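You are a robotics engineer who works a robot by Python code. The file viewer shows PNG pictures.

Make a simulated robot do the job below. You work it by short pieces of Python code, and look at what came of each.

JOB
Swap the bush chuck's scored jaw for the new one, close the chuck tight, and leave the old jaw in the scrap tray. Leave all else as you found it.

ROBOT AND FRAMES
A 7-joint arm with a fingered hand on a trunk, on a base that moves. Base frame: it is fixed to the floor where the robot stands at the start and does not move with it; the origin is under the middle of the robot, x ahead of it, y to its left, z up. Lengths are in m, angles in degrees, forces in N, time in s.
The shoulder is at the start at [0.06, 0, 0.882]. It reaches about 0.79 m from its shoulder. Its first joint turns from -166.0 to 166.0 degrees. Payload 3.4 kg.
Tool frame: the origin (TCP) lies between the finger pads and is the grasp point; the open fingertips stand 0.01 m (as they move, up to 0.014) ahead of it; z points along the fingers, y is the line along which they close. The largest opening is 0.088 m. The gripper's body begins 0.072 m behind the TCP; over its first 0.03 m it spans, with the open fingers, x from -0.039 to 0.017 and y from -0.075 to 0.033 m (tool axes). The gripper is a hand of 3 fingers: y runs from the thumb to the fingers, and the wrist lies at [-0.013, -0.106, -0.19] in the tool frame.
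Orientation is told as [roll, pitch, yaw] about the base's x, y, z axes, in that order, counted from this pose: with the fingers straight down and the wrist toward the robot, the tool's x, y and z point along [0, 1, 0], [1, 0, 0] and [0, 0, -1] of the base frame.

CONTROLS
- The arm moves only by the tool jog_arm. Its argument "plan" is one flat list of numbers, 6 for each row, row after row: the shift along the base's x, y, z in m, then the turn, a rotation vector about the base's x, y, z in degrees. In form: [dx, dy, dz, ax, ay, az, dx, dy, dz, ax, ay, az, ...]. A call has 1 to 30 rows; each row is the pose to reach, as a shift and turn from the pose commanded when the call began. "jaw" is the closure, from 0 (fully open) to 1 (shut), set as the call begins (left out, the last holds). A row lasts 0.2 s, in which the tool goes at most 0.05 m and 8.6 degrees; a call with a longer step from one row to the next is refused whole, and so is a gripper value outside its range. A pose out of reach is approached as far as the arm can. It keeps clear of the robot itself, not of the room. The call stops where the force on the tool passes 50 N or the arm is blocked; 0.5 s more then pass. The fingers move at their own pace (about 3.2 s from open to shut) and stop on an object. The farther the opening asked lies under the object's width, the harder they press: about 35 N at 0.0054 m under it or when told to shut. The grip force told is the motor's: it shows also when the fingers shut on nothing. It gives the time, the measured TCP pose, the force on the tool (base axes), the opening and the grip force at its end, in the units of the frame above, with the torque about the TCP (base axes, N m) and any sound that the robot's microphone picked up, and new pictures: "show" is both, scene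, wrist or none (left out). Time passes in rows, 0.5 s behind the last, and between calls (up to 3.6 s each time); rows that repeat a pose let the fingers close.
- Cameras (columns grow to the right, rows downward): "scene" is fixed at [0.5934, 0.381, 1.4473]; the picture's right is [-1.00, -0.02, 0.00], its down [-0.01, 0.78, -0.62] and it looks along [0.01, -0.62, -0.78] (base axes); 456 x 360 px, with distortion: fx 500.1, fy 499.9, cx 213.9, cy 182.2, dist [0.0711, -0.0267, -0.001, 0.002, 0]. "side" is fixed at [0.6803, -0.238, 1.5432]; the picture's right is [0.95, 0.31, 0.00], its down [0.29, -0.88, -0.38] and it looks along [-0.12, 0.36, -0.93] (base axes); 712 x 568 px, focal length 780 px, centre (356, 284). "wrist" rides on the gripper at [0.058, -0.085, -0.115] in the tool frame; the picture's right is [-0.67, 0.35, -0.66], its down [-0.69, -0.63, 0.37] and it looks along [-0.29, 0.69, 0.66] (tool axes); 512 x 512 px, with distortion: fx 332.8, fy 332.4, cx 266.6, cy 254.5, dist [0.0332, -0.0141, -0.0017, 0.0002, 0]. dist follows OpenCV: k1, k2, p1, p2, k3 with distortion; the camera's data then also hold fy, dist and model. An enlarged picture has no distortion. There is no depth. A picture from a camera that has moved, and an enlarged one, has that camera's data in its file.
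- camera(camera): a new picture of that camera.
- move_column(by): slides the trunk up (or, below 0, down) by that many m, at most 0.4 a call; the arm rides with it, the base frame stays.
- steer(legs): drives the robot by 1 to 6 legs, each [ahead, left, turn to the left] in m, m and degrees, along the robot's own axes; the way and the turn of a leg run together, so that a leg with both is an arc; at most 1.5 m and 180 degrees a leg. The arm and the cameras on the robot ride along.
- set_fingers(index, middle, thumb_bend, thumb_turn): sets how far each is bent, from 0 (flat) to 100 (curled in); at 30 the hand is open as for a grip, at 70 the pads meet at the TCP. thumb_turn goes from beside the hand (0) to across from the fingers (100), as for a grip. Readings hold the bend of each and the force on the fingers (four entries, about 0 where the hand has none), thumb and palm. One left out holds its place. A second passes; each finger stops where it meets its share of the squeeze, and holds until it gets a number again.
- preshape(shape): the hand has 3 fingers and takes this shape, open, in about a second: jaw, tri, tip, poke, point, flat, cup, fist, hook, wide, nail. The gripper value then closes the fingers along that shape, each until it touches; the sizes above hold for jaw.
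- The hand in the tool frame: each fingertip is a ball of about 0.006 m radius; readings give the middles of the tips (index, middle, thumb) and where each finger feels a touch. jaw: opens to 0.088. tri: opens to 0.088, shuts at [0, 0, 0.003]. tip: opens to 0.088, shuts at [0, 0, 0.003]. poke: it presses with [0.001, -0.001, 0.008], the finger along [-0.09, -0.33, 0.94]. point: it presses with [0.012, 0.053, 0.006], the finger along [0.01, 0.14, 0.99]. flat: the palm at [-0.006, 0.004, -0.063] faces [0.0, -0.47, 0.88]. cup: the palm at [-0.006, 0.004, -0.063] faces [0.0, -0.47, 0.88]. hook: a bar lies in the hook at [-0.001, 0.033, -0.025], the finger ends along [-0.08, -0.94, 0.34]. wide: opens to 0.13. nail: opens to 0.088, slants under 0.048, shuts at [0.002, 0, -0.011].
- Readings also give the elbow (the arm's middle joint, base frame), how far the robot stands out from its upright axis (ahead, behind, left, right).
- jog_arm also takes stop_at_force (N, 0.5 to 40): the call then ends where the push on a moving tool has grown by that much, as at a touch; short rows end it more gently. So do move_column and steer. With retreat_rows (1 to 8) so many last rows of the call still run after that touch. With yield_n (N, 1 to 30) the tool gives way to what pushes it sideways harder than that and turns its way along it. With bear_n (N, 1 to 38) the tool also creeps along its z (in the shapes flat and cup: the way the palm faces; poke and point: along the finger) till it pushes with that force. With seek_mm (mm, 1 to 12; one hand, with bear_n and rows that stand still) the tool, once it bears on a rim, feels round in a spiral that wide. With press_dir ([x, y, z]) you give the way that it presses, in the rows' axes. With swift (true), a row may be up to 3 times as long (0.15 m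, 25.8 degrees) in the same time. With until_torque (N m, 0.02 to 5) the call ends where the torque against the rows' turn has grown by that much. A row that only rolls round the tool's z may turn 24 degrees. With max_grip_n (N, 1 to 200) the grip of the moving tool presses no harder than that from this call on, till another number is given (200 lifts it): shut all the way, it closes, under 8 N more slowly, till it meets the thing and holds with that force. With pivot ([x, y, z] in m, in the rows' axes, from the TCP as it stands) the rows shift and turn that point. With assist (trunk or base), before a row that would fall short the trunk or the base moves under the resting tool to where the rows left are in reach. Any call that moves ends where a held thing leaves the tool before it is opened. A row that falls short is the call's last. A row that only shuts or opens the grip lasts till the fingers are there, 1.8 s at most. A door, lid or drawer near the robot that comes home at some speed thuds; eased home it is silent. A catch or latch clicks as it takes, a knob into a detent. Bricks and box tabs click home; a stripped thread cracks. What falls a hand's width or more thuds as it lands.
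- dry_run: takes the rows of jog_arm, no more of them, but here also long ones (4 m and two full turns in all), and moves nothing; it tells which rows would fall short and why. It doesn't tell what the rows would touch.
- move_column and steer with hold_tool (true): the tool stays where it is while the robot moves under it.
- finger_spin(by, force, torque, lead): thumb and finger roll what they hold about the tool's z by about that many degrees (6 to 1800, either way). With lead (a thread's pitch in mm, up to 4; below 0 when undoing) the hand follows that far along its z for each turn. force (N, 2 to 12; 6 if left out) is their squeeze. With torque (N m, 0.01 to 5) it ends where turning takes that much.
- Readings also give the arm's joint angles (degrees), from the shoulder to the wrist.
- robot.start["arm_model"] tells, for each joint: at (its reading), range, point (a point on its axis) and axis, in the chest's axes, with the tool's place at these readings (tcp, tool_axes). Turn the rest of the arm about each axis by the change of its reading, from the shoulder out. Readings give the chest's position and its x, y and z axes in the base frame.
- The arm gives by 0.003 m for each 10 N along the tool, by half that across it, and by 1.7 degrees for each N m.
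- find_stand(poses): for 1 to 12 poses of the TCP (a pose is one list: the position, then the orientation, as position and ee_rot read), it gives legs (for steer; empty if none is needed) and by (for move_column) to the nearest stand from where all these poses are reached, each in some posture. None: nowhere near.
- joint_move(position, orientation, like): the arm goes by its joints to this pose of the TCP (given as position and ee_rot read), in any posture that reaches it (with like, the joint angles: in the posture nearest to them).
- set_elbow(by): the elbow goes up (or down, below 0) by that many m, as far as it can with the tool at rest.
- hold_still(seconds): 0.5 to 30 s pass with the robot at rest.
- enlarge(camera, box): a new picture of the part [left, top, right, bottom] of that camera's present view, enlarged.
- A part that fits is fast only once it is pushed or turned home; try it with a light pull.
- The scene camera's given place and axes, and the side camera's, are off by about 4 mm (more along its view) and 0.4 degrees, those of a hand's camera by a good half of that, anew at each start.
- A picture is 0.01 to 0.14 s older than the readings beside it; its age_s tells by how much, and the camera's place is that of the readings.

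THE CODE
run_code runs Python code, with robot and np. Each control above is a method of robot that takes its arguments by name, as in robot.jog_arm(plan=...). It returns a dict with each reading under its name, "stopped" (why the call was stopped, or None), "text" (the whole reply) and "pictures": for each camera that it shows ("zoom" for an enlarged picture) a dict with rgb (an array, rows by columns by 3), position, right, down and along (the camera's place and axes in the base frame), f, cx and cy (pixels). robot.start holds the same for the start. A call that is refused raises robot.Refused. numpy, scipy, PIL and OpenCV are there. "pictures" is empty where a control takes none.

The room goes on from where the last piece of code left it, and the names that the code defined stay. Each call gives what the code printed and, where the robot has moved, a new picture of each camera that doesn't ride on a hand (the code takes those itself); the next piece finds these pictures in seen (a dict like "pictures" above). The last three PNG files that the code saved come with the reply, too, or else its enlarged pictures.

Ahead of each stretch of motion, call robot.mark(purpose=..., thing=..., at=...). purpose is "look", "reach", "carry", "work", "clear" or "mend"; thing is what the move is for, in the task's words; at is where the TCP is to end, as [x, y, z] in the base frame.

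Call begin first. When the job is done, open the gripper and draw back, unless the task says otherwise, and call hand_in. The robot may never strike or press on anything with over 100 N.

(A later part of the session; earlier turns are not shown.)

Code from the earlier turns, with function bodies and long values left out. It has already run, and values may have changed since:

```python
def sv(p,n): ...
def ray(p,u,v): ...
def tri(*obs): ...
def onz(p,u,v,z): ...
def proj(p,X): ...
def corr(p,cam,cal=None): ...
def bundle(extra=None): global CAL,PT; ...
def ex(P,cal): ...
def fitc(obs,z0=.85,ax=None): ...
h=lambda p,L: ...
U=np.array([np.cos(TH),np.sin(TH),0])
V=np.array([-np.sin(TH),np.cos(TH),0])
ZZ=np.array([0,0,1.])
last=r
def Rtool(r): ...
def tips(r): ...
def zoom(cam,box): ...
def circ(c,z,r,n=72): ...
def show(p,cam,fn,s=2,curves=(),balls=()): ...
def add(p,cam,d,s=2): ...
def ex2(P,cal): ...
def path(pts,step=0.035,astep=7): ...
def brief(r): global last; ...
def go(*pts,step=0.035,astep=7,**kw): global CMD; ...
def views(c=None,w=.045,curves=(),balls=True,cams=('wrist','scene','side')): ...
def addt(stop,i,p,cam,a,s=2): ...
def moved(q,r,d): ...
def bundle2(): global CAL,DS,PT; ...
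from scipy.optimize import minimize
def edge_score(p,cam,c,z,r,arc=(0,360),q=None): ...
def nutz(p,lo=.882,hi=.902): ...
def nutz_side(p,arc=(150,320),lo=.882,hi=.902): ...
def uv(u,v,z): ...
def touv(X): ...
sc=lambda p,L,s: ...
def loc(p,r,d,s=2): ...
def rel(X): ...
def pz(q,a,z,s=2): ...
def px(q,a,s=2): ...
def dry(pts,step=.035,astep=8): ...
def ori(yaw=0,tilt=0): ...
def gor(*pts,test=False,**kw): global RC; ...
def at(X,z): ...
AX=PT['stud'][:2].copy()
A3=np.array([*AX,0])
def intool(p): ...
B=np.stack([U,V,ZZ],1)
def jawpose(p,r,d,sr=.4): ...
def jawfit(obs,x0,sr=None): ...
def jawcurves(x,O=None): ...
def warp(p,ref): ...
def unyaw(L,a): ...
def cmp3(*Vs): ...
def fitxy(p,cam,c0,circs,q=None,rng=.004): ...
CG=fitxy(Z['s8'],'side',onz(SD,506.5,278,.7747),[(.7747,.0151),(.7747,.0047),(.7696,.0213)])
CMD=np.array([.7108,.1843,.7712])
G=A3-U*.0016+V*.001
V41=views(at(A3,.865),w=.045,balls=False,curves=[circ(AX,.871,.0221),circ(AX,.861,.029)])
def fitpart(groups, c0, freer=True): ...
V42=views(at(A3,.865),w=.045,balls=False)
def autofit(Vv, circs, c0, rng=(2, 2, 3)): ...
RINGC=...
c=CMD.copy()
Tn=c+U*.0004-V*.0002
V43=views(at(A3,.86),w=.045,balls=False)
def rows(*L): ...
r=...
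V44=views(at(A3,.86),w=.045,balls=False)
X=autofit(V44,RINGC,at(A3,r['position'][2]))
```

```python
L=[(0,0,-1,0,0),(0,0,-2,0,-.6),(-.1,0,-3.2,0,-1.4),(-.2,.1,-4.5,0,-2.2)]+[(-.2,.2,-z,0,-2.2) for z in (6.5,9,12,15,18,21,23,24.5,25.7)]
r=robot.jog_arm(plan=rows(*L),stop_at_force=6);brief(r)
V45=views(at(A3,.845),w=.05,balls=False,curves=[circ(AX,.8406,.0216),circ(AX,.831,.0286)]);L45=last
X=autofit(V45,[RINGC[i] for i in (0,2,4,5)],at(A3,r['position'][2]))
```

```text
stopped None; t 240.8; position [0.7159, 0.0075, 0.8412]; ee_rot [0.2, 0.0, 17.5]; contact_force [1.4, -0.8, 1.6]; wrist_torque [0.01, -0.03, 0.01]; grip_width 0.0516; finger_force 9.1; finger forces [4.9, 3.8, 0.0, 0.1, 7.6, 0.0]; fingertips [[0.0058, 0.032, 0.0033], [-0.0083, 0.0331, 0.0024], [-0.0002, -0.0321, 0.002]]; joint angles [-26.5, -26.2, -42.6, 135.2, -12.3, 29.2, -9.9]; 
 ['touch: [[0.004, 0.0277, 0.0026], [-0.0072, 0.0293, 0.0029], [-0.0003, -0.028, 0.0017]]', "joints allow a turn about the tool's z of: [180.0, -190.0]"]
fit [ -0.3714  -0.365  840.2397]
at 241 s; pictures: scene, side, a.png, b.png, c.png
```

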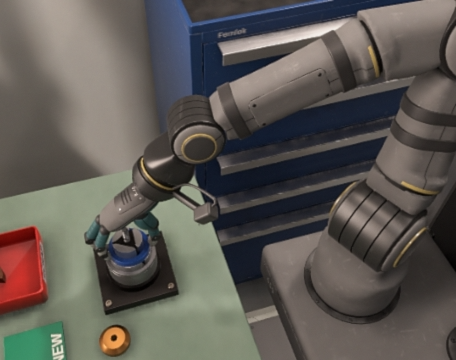

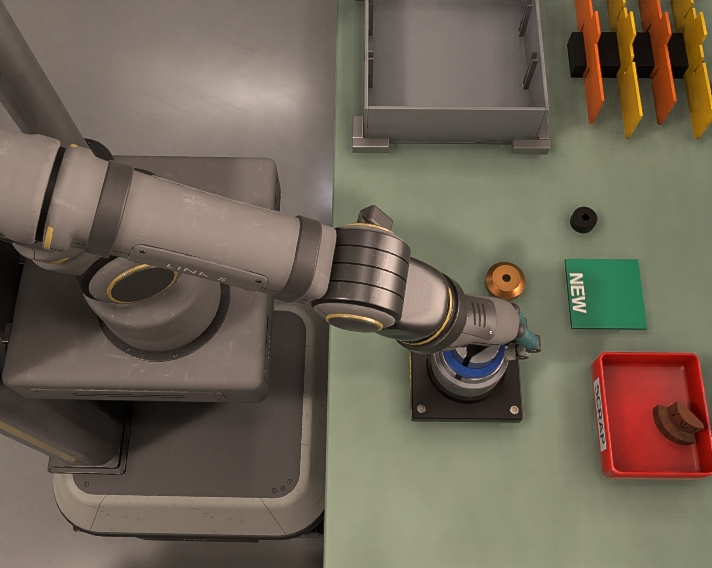

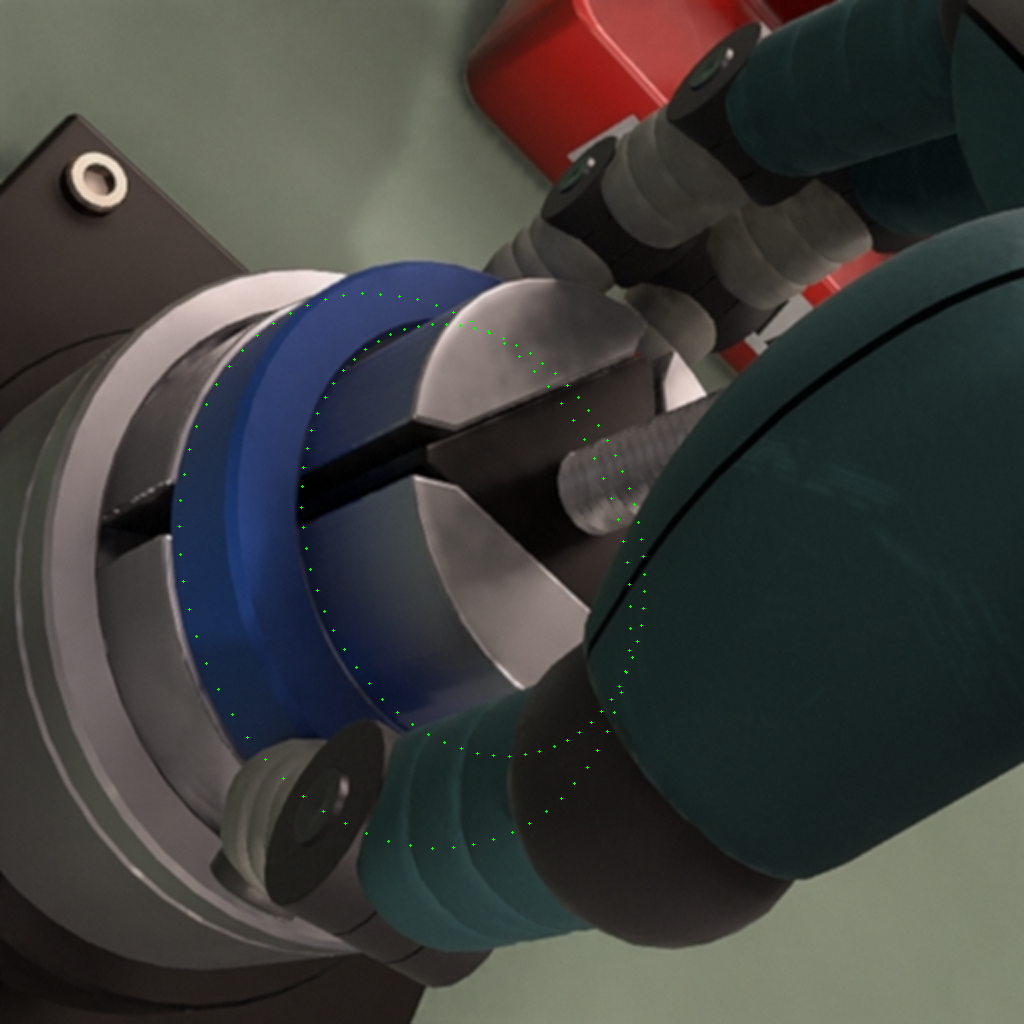

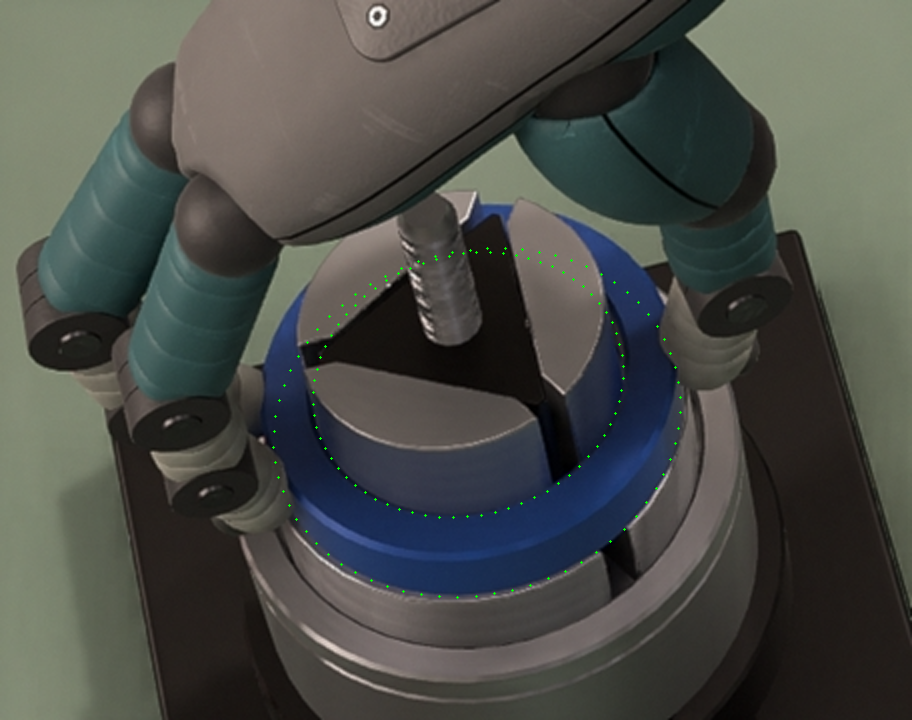

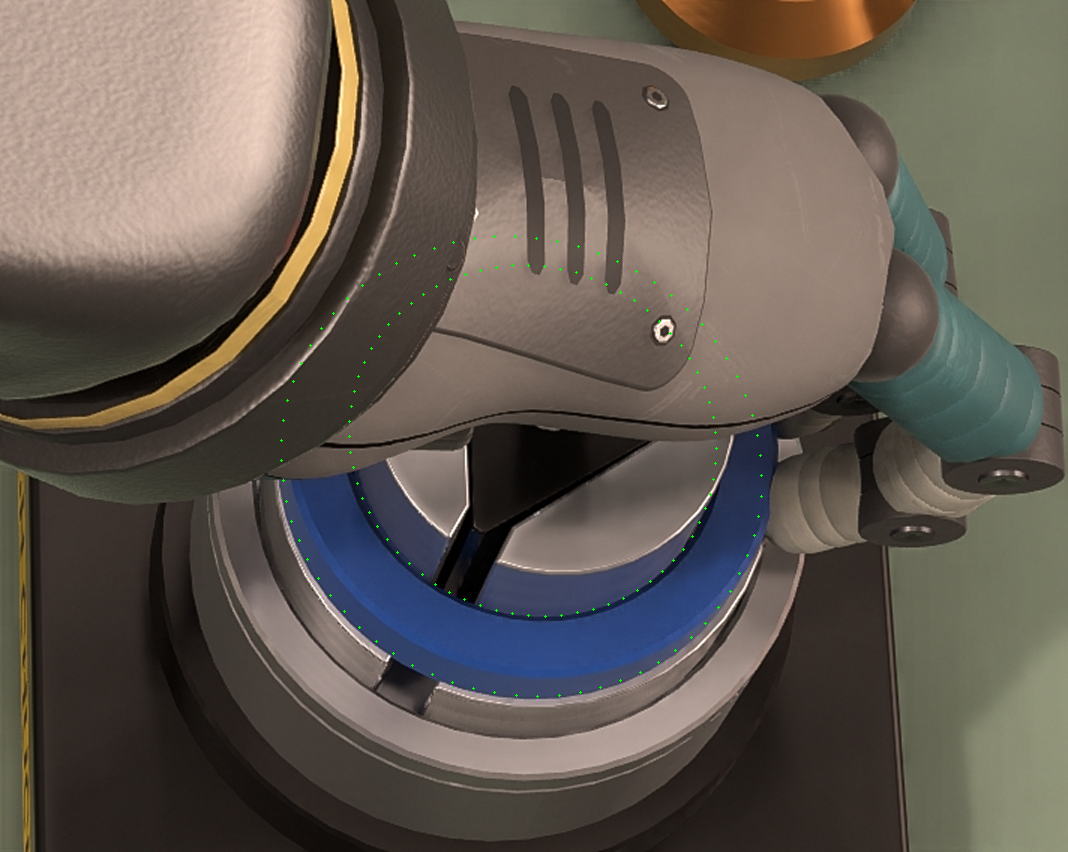

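```python
CMD,_=loc(V45['wrist'],L45,{'sTR':(98,182),'cTR':(76,113)});c=CMD.copy()
robot.mark(purpose='clear',thing="bush chuck's ring",at=[float(x) for x in at(c,.9)])
r=gor(c,jaw=0.2)
GC=at(CG+V[:2]*.001,.7705)
robot.mark(purpose='reach',thing="bush chuck's cap",at=[float(x) for x in GC])
r=gor(at(c,.85),at(c,.875),at(c*.9+GC*.1,.895),at(c*.5+GC*.5,.895),at(c*.1+GC*.9,.865),at(GC,.82),at(GC,.79),at(GC,.781),at(GC,.775))
V46=views(at(CG,.772),w=.06,curves=[circ(CG,.7747,.0151),circ(CG,.761,.0213)]);L46=last
```

```text
true TCP [0.7164 0.0076 0.8411] uv rel axis [-0.0011  0.0021  0.8411] d [ 0.0005  0.0001 -0.0001] [-0.0058 -0.0001 -0.0036]
stopped None; t 242.0; position [0.7148, 0.0079, 0.8409]; ee_rot [0.2, 0.0, 17.5]; contact_force [-0.5, 1.1, 0.2]; wrist_torque [-0.01, 0.01, 0.02]; grip_width 0.0691; finger_force 0.0; finger forces [0.0, 0.1, 0.0, 0.0, 0.1, 0.0]; fingertips [[0.0049, 0.0409, 0.0033], [-0.0095, 0.0407, 0.0043], [-0.0011, -0.0418, 0.002]]; joint angles [-26.4, -26.3, -42.6, 135.4, -12.3, 29.1, -9.9]; 
 ['mean force: [0.37, 0.23, 0.53]', "joints allow a turn about the tool's z of: [180.0, -190.0]"]
stopped None; t 244.9; position [0.7333, 0.112, 0.7725]; ee_rot [0.2, 0.0, 17.5]; contact_force [-0.6, -0.2, 0.3]; wrist_torque [0.01, -0.03, -0.01]; grip_width 0.0691; finger_force 0.1; finger forces [0.0, 0.0, 0.1, 0.0, 0.0, 0.0]; fingertips [[0.0049, 0.0409, 0.0033], [-0.0095, 0.0407, 0.0043], [-0.0011, -0.0418, 0.002]]; joint angles [-27.7, -4.2, -28.1, 135.7, -5.9, 11.1, 4.3]; 
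 ["joints allow a turn about the tool's z of: [0.0, 0.0]"]
at 245 s; pictures: scene, side, a.png, b.png, c.png
```

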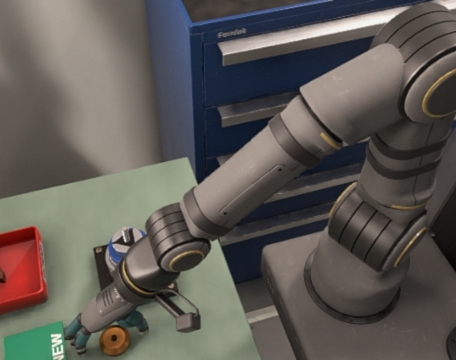

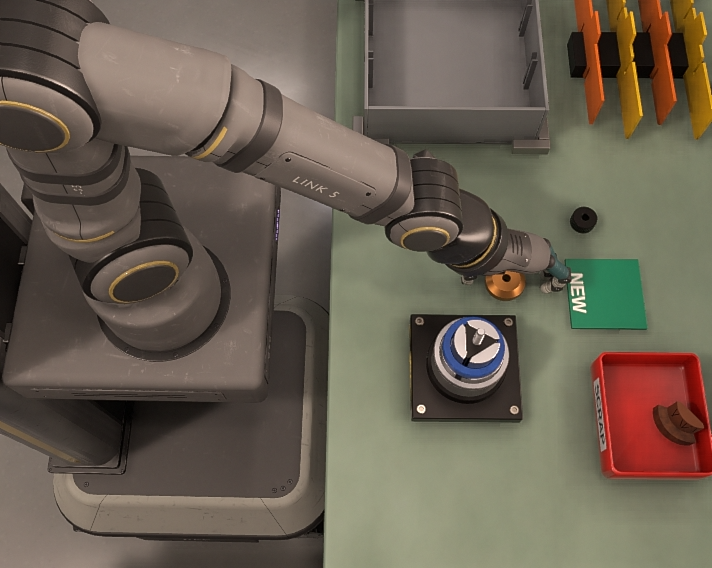

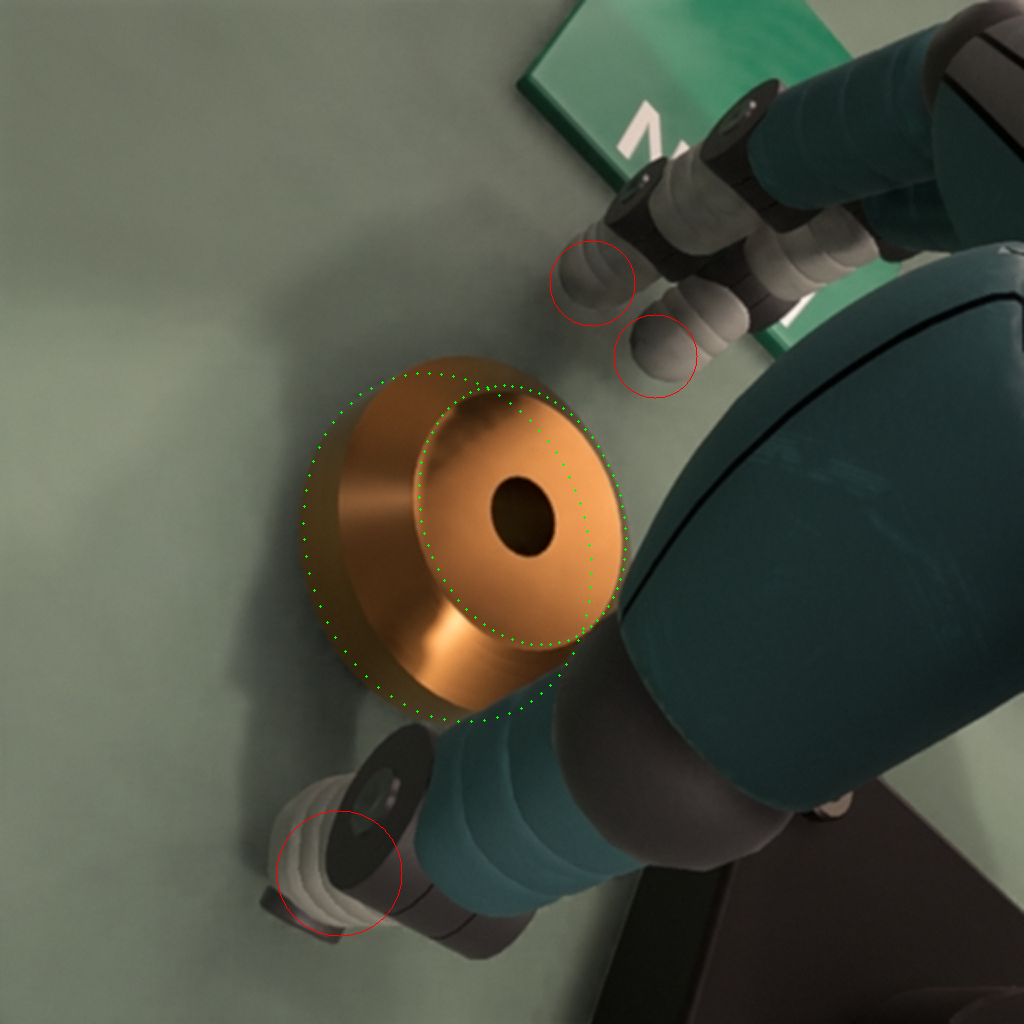

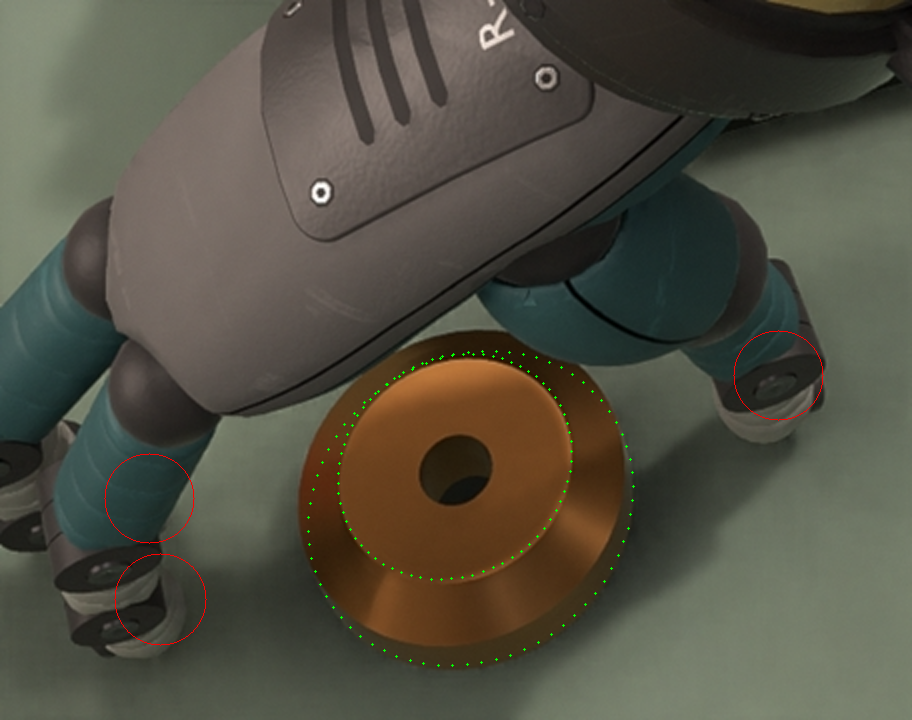

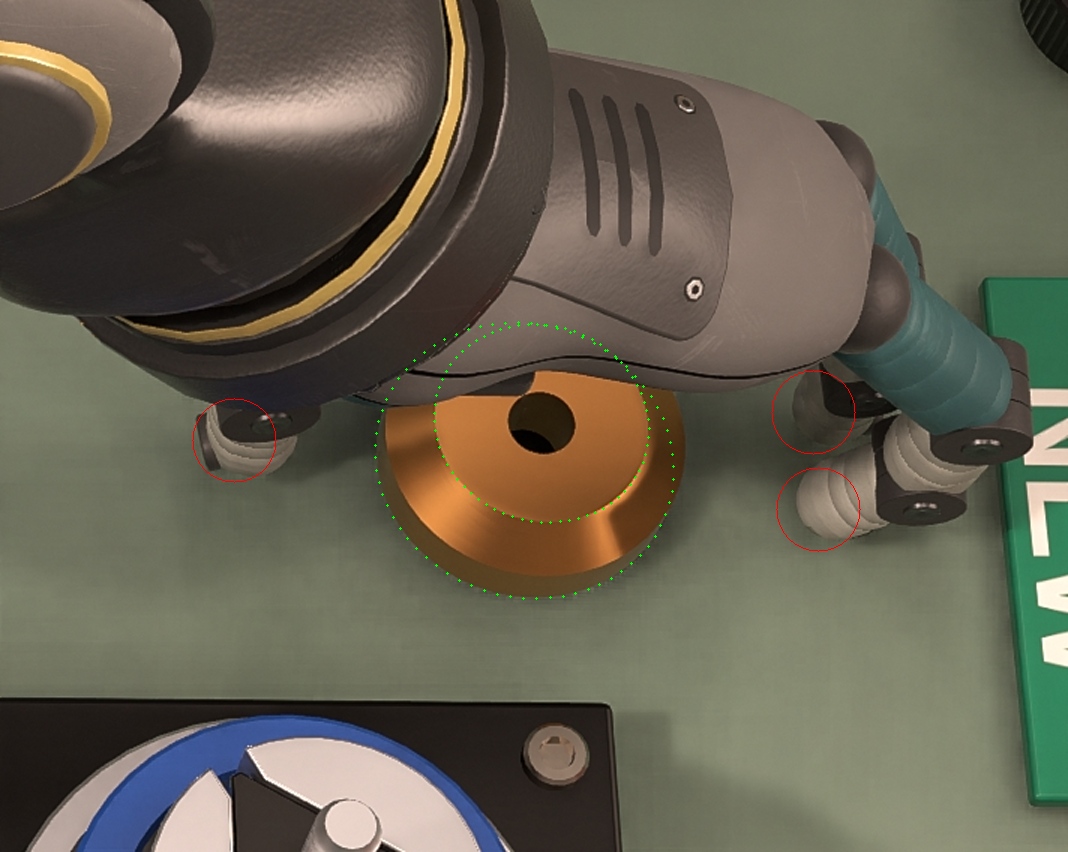

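```python
T=CMD+V*.0007-U*.0003-ZZ*.0022
r=gor(T,T,jaw=0.42)
r=gor(*[T]*5,jaw=1,max_grip_n=10)
V47=views(at(CG,.772),w=.045,balls=False,curves=[circ(CG,.7747,.0151),circ(CG,.761,.0213)]);L47=last
```

```text
stopped None; t 245.9; position [0.7347, 0.1129, 0.7706]; ee_rot [0.2, 0.0, 17.5]; contact_force [0.1, 1.2, 0.4]; wrist_torque [0.0, -0.01, 0.0]; grip_width 0.0496; finger_force 0.1; finger forces [0.1, 0.0, 0.0, 0.0, 0.0, 0.0]; fingertips [[0.0049, 0.0308, 0.003], [-0.0087, 0.032, 0.0032], [-0.0004, -0.0296, 0.0021]]; joint angles [-27.7, -3.9, -27.9, 135.9, -5.9, 10.5, 4.7]; 
 ["joints allow a turn about the tool's z of: [0.0, 0.0]"]
stopped None; t 248.0; position [0.7347, 0.113, 0.7706]; ee_rot [0.2, 0.0, 17.5]; contact_force [-0.1, -0.5, -0.2]; wrist_torque [0.03, -0.01, 0.0]; grip_width 0.0358; finger_force 7.0; finger forces [4.0, 1.9, 0.1, 0.0, 5.7, 0.0]; fingertips [[0.005, 0.0216, 0.0034], [-0.0083, 0.022, 0.0026], [0.0, -0.0266, 0.0017]]; joint angles [-27.8, -3.9, -27.9, 135.9, -5.9, 10.5, 4.6]; 
 ['mean force: [-0.2, 0.13, 0.01]', 'touch: [[0.0043, 0.0175, 0.0028], [-0.0079, 0.0182, 0.0026], [-0.0009, -0.0231, 0.0019]]', "joints allow a turn about the tool's z of: [0.0, 0.0]"]
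at 248 s; pictures: scene, side, a.png, b.png, c.png
```

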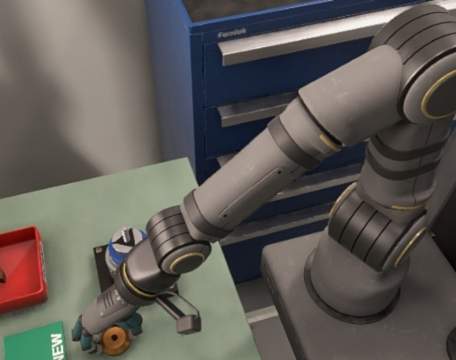

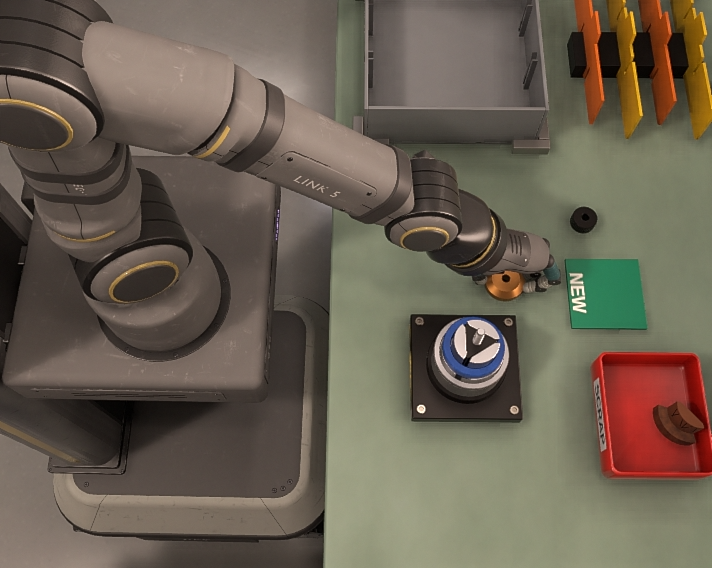

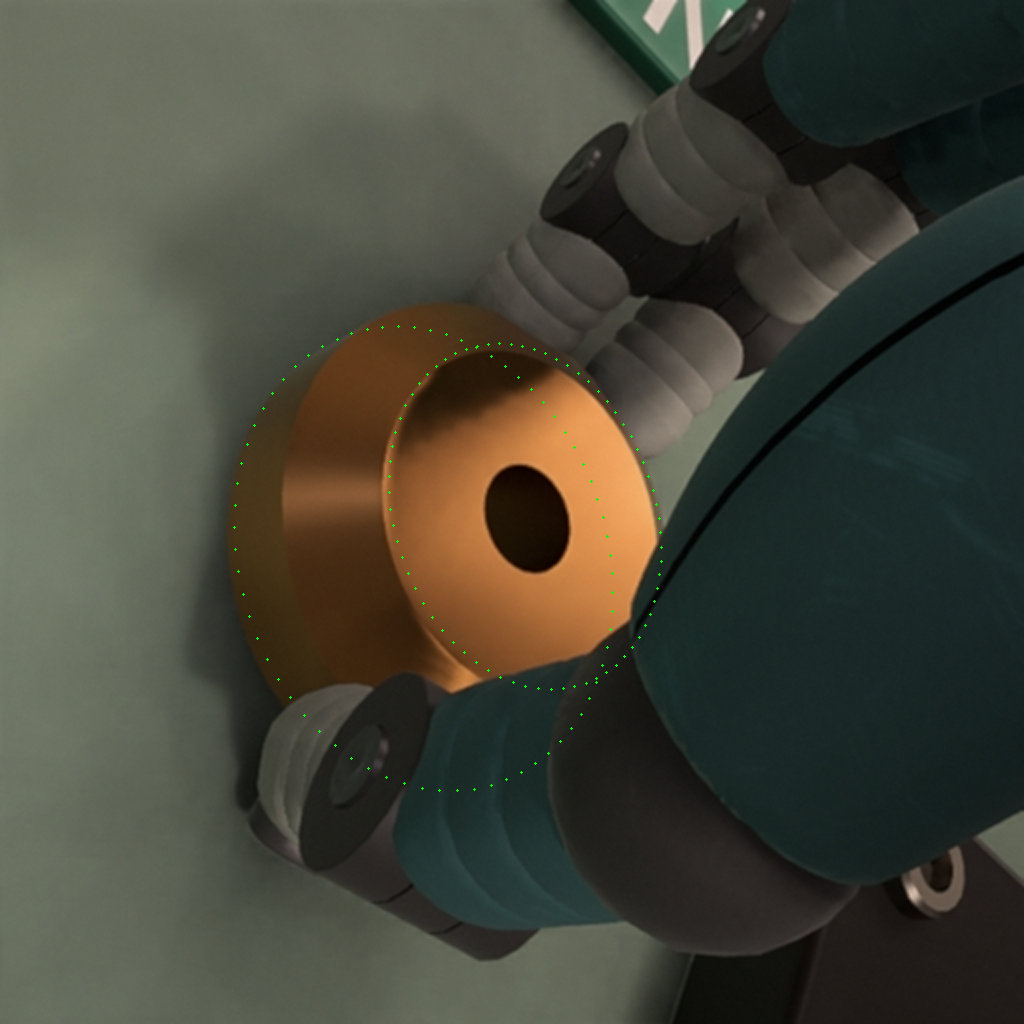

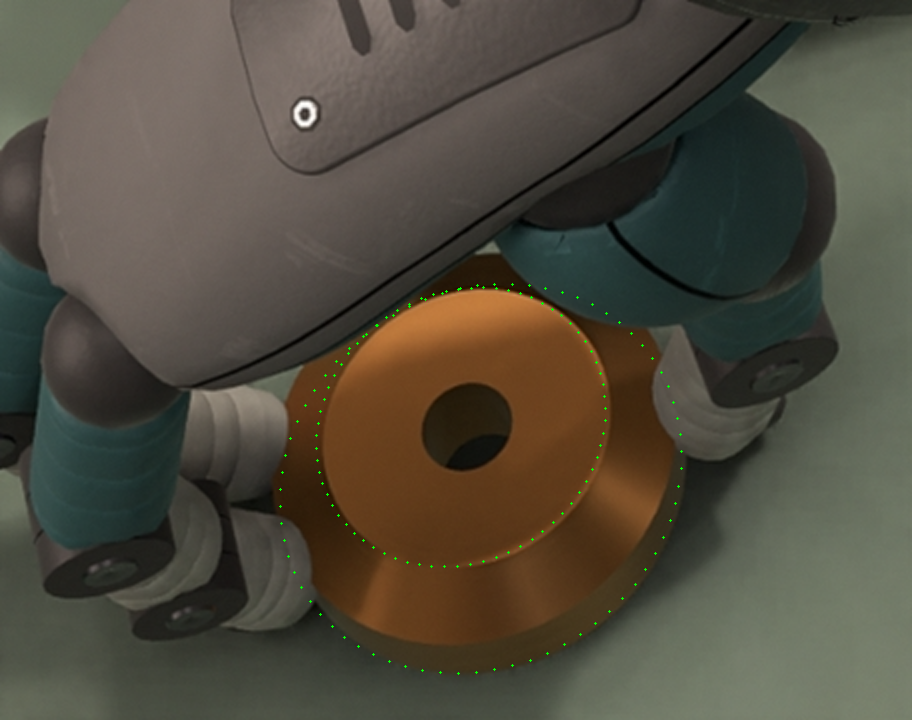

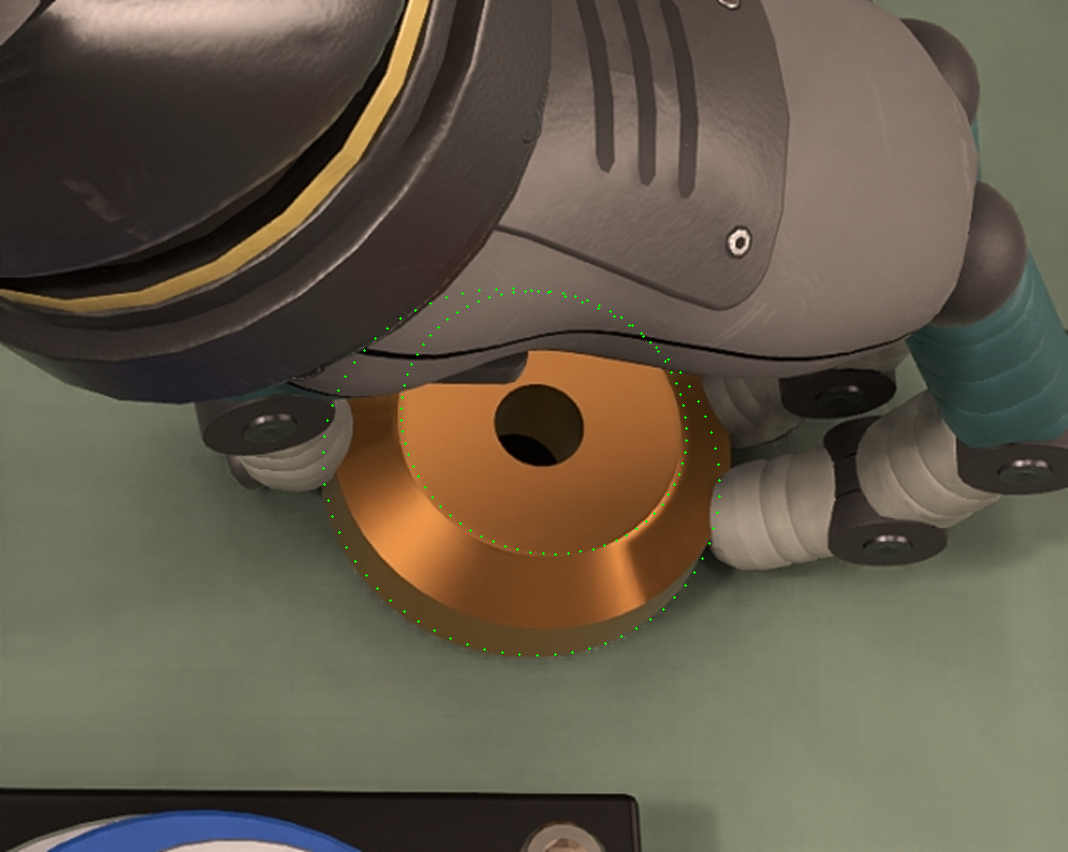

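```python
CMD=at(CG,.7606)-U*.0003+V*.0002;c=CMD.copy()   # now track the cap's bottom centre
robot.mark(purpose='carry',thing="bush chuck's cap",at=[float(x) for x in at(A3+U*.002,.867)])
r=gor(at(c,.7615),at(c,.765),at(c,.772))
if r['finger_force']>5 and r['grip_width']>.03 and min(r['finger forces'][i] for i in (0,1,4))>1.5:
    r=gor(at(c,.80),at(c*.95+A3*.05,.85),at(c*.7+A3*.3,.89),at(c*.3+A3*.7,.90),at(A3,.90),at(A3,.894),at(A3,.889),step=.03)
V48=views(at(A3,.892),w=.04,balls=False,curves=[circ(AX,.9027,.0151),circ(AX,.889,.0213)]);L48=last
CAPC=[('scene',.0137,.0151,(0,360)),('scene',.0137,.0047,(0,360)),('scene',0,.0213,(50,150)),('scene',.0086,.0213,(220,340)),('side',0,.0213,(220,340)),('side',.0086,.0213,(220,340)),('side',.0137,.0151,(220,340))]
X=autofit(V48,CAPC,at(A3,.889),(3,2.5,3))
```

```text
stopped None; t 249.4; position [0.7335, 0.1145, 0.7826]; ee_rot [0.2, 0.0, 17.5]; contact_force [0.0, 0.1, -2.2]; wrist_torque [0.02, -0.05, 0.01]; grip_width 0.0354; finger_force 10.2; finger forces [5.7, 2.2, 0.0, 0.0, 7.8, 0.0]; fingertips [[0.0049, 0.0211, 0.0037], [-0.0104, 0.0223, 0.0028], [0.0, -0.0266, 0.0017]]; joint angles [-26.7, -5.9, -26.5, 135.2, -8.7, 13.1, 7.1]; 
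 ['touch: [[0.0035, 0.0182, 0.0032], [-0.0088, 0.0179, 0.0028], [-0.0006, -0.0231, 0.0018]]', "joints allow a turn about the tool's z of: [0.0, 0.0]"]
stopped None; t 252.0; position [0.7174, 0.0077, 0.9006]; ee_rot [0.2, 0.0, 17.5]; contact_force [-0.2, -0.8, -0.9]; wrist_torque [0.02, 0.01, 0.0]; grip_width 0.0354; finger_force 9.9; finger forces [5.6, 2.3, 0.0, 0.0, 7.8, 0.0]; fingertips [[0.0049, 0.0211, 0.0037], [-0.0104, 0.0223, 0.0028], [0.0, -0.0266, 0.0017]]; joint angles [-24.8, -29.2, -37.2, 126.6, -12.6, 41.1, -7.7]; 
 ['touch: [[0.0042, 0.0176, 0.0031], [-0.0093, 0.0186, 0.0026], [-0.0009, -0.0231, 0.0021]]', "joints allow a turn about the tool's z of: [170.0, -140.0]"]
fit [ -1.1056   0.4426 891.514 ]
at 252 s; pictures: scene, side, a.png, b.png, c.png
```

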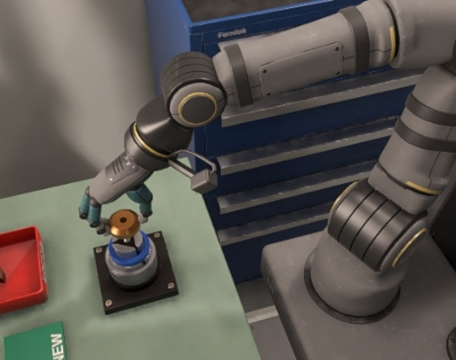

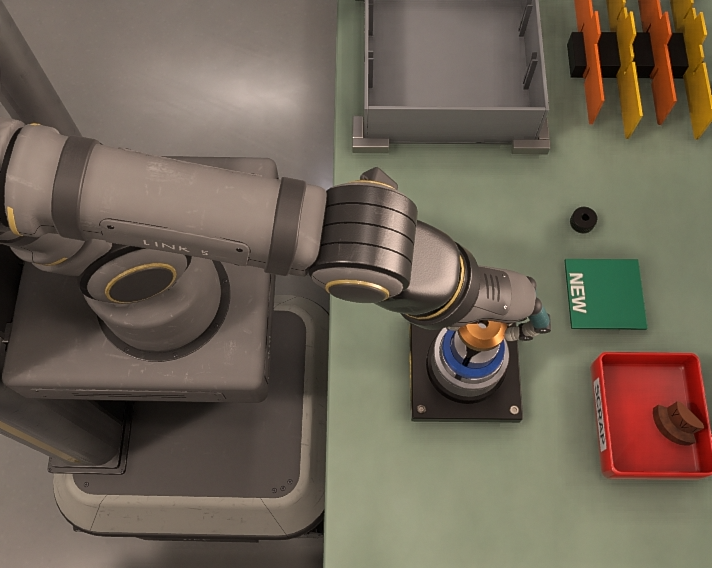

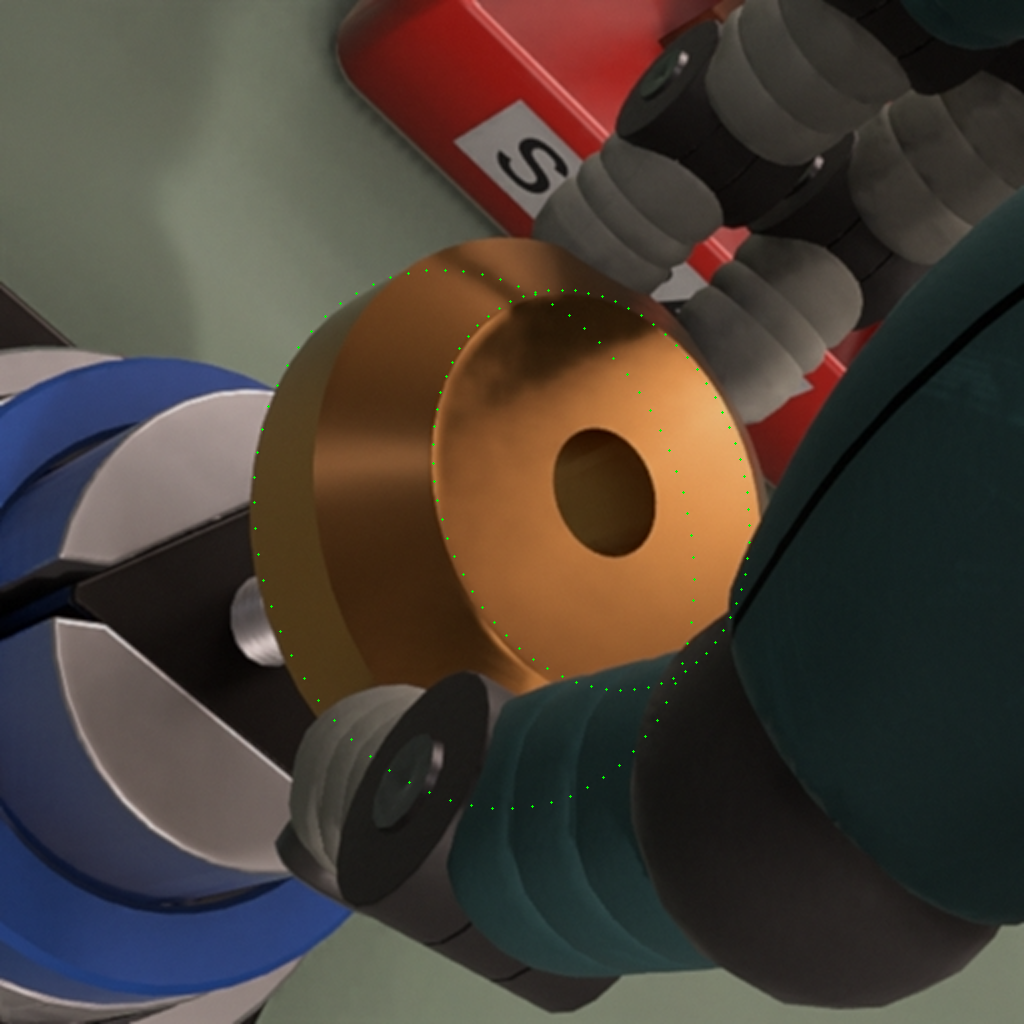

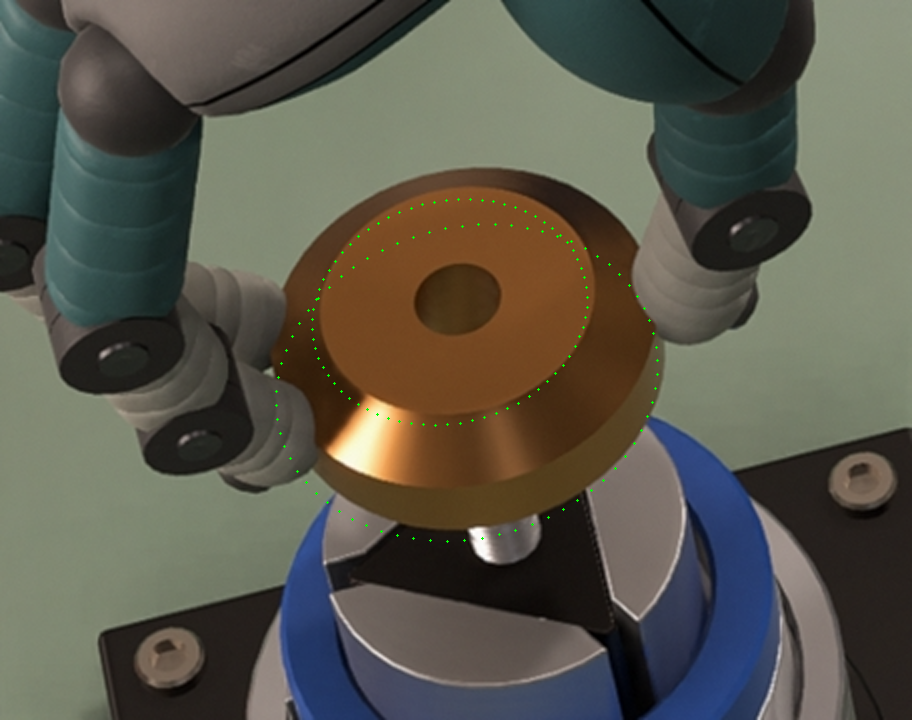

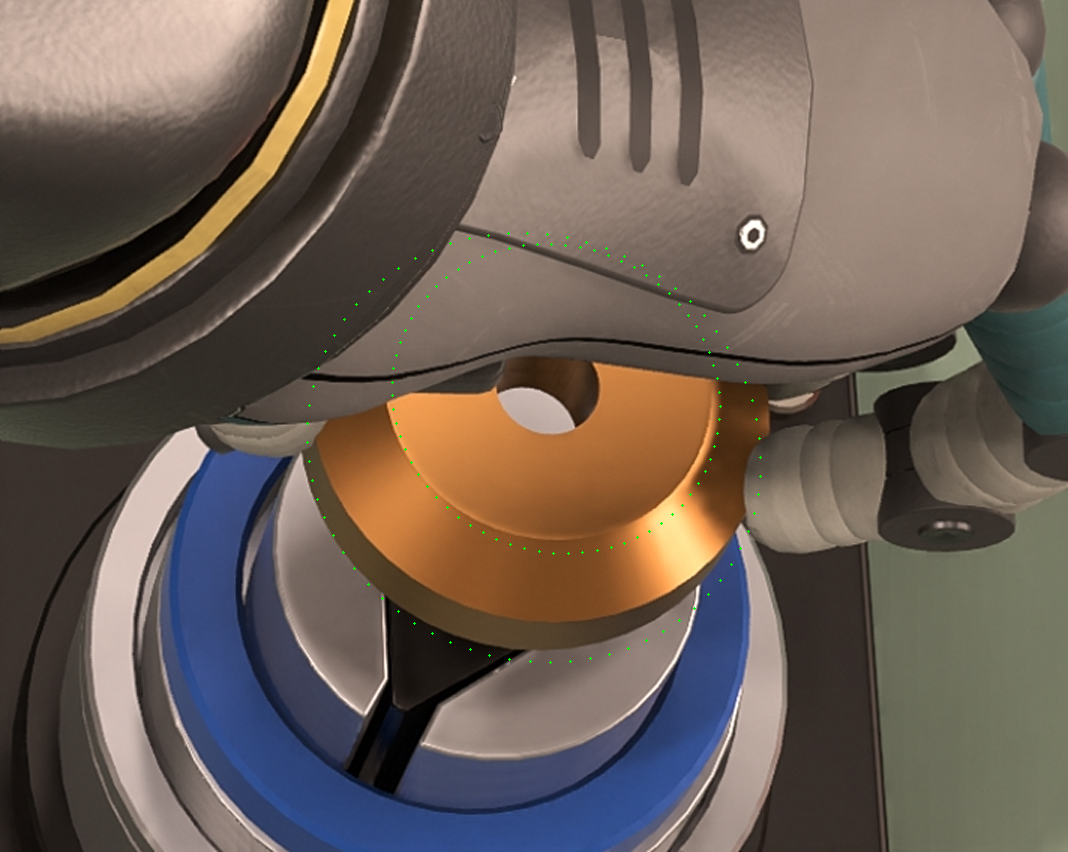

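```python
CMD=X.copy();Gc=A3-U*.0002
r=gor(at(Gc,.888),at(Gc,.877),step=.0018,stop_at_force=4)
if not r['stopped']:
    r=gor(at(Gc,.872),at(Gc,.867),at(Gc,.863),at(Gc,.860),at(Gc,.858),at(Gc,.8565),stop_at_force=5)
V49=views(at(A3,.868),w=.045,balls=False,curves=[circ(AX,.8707,.0151),circ(AX,.857,.0213)]);L49=last
X=autofit(V49,CAPC,at(A3,r['position'][2]-.0095),(2,2,3))
```

```text
stopped None; t 254.5; position [0.7164, 0.008, 0.8843]; ee_rot [0.3, 0.0, 17.5]; contact_force [-0.5, -0.2, -0.7]; wrist_torque [0.01, 0.01, 0.0]; grip_width 0.0353; finger_force 10.0; finger forces [5.7, 2.5, 0.0, 0.1, 8.2, 0.0]; fingertips [[0.0049, 0.0211, 0.0037], [-0.0104, 0.0223, 0.0028], [-0.0011, -0.0281, 0.0031]]; joint angles [-25.0, -28.5, -38.4, 129.0, -12.4, 38.1, -8.4]; 
 ['touch: [[0.0042, 0.0184, 0.0032], [-0.0093, 0.0181, 0.0028], [-0.0016, -0.0232, 0.0019]]', "joints allow a turn about the tool's z of: [180.0, -150.0]"]
stopped None; t 256.0; position [0.7168, 0.0065, 0.8675]; ee_rot [0.2, -0.1, 17.5]; contact_force [0.4, -0.3, 3.0]; wrist_torque [0.03, 0.02, 0.03]; grip_width 0.0353; finger_force 9.8; finger forces [6.1, 2.8, 0.0, 0.0, 7.9, 0.0]; fingertips [[0.0049, 0.0211, 0.0037], [-0.0104, 0.0223, 0.0028], [-0.0011, -0.0281, 0.0031]]; joint angles [-25.3, -27.6, -39.9, 131.6, -12.1, 34.3, -9.3]; 
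 ['touch: [[0.0038, 0.0187, 0.0027], [-0.0092, 0.0182, 0.0023], [-0.0004, -0.0235, 0.0023]]', "joints allow a turn about the tool's z of: [180.0, -180.0]"]
fit [ -0.6352  -0.454  857.6044]
at 256 s; pictures: scene, side, a.png, b.png, c.png
```

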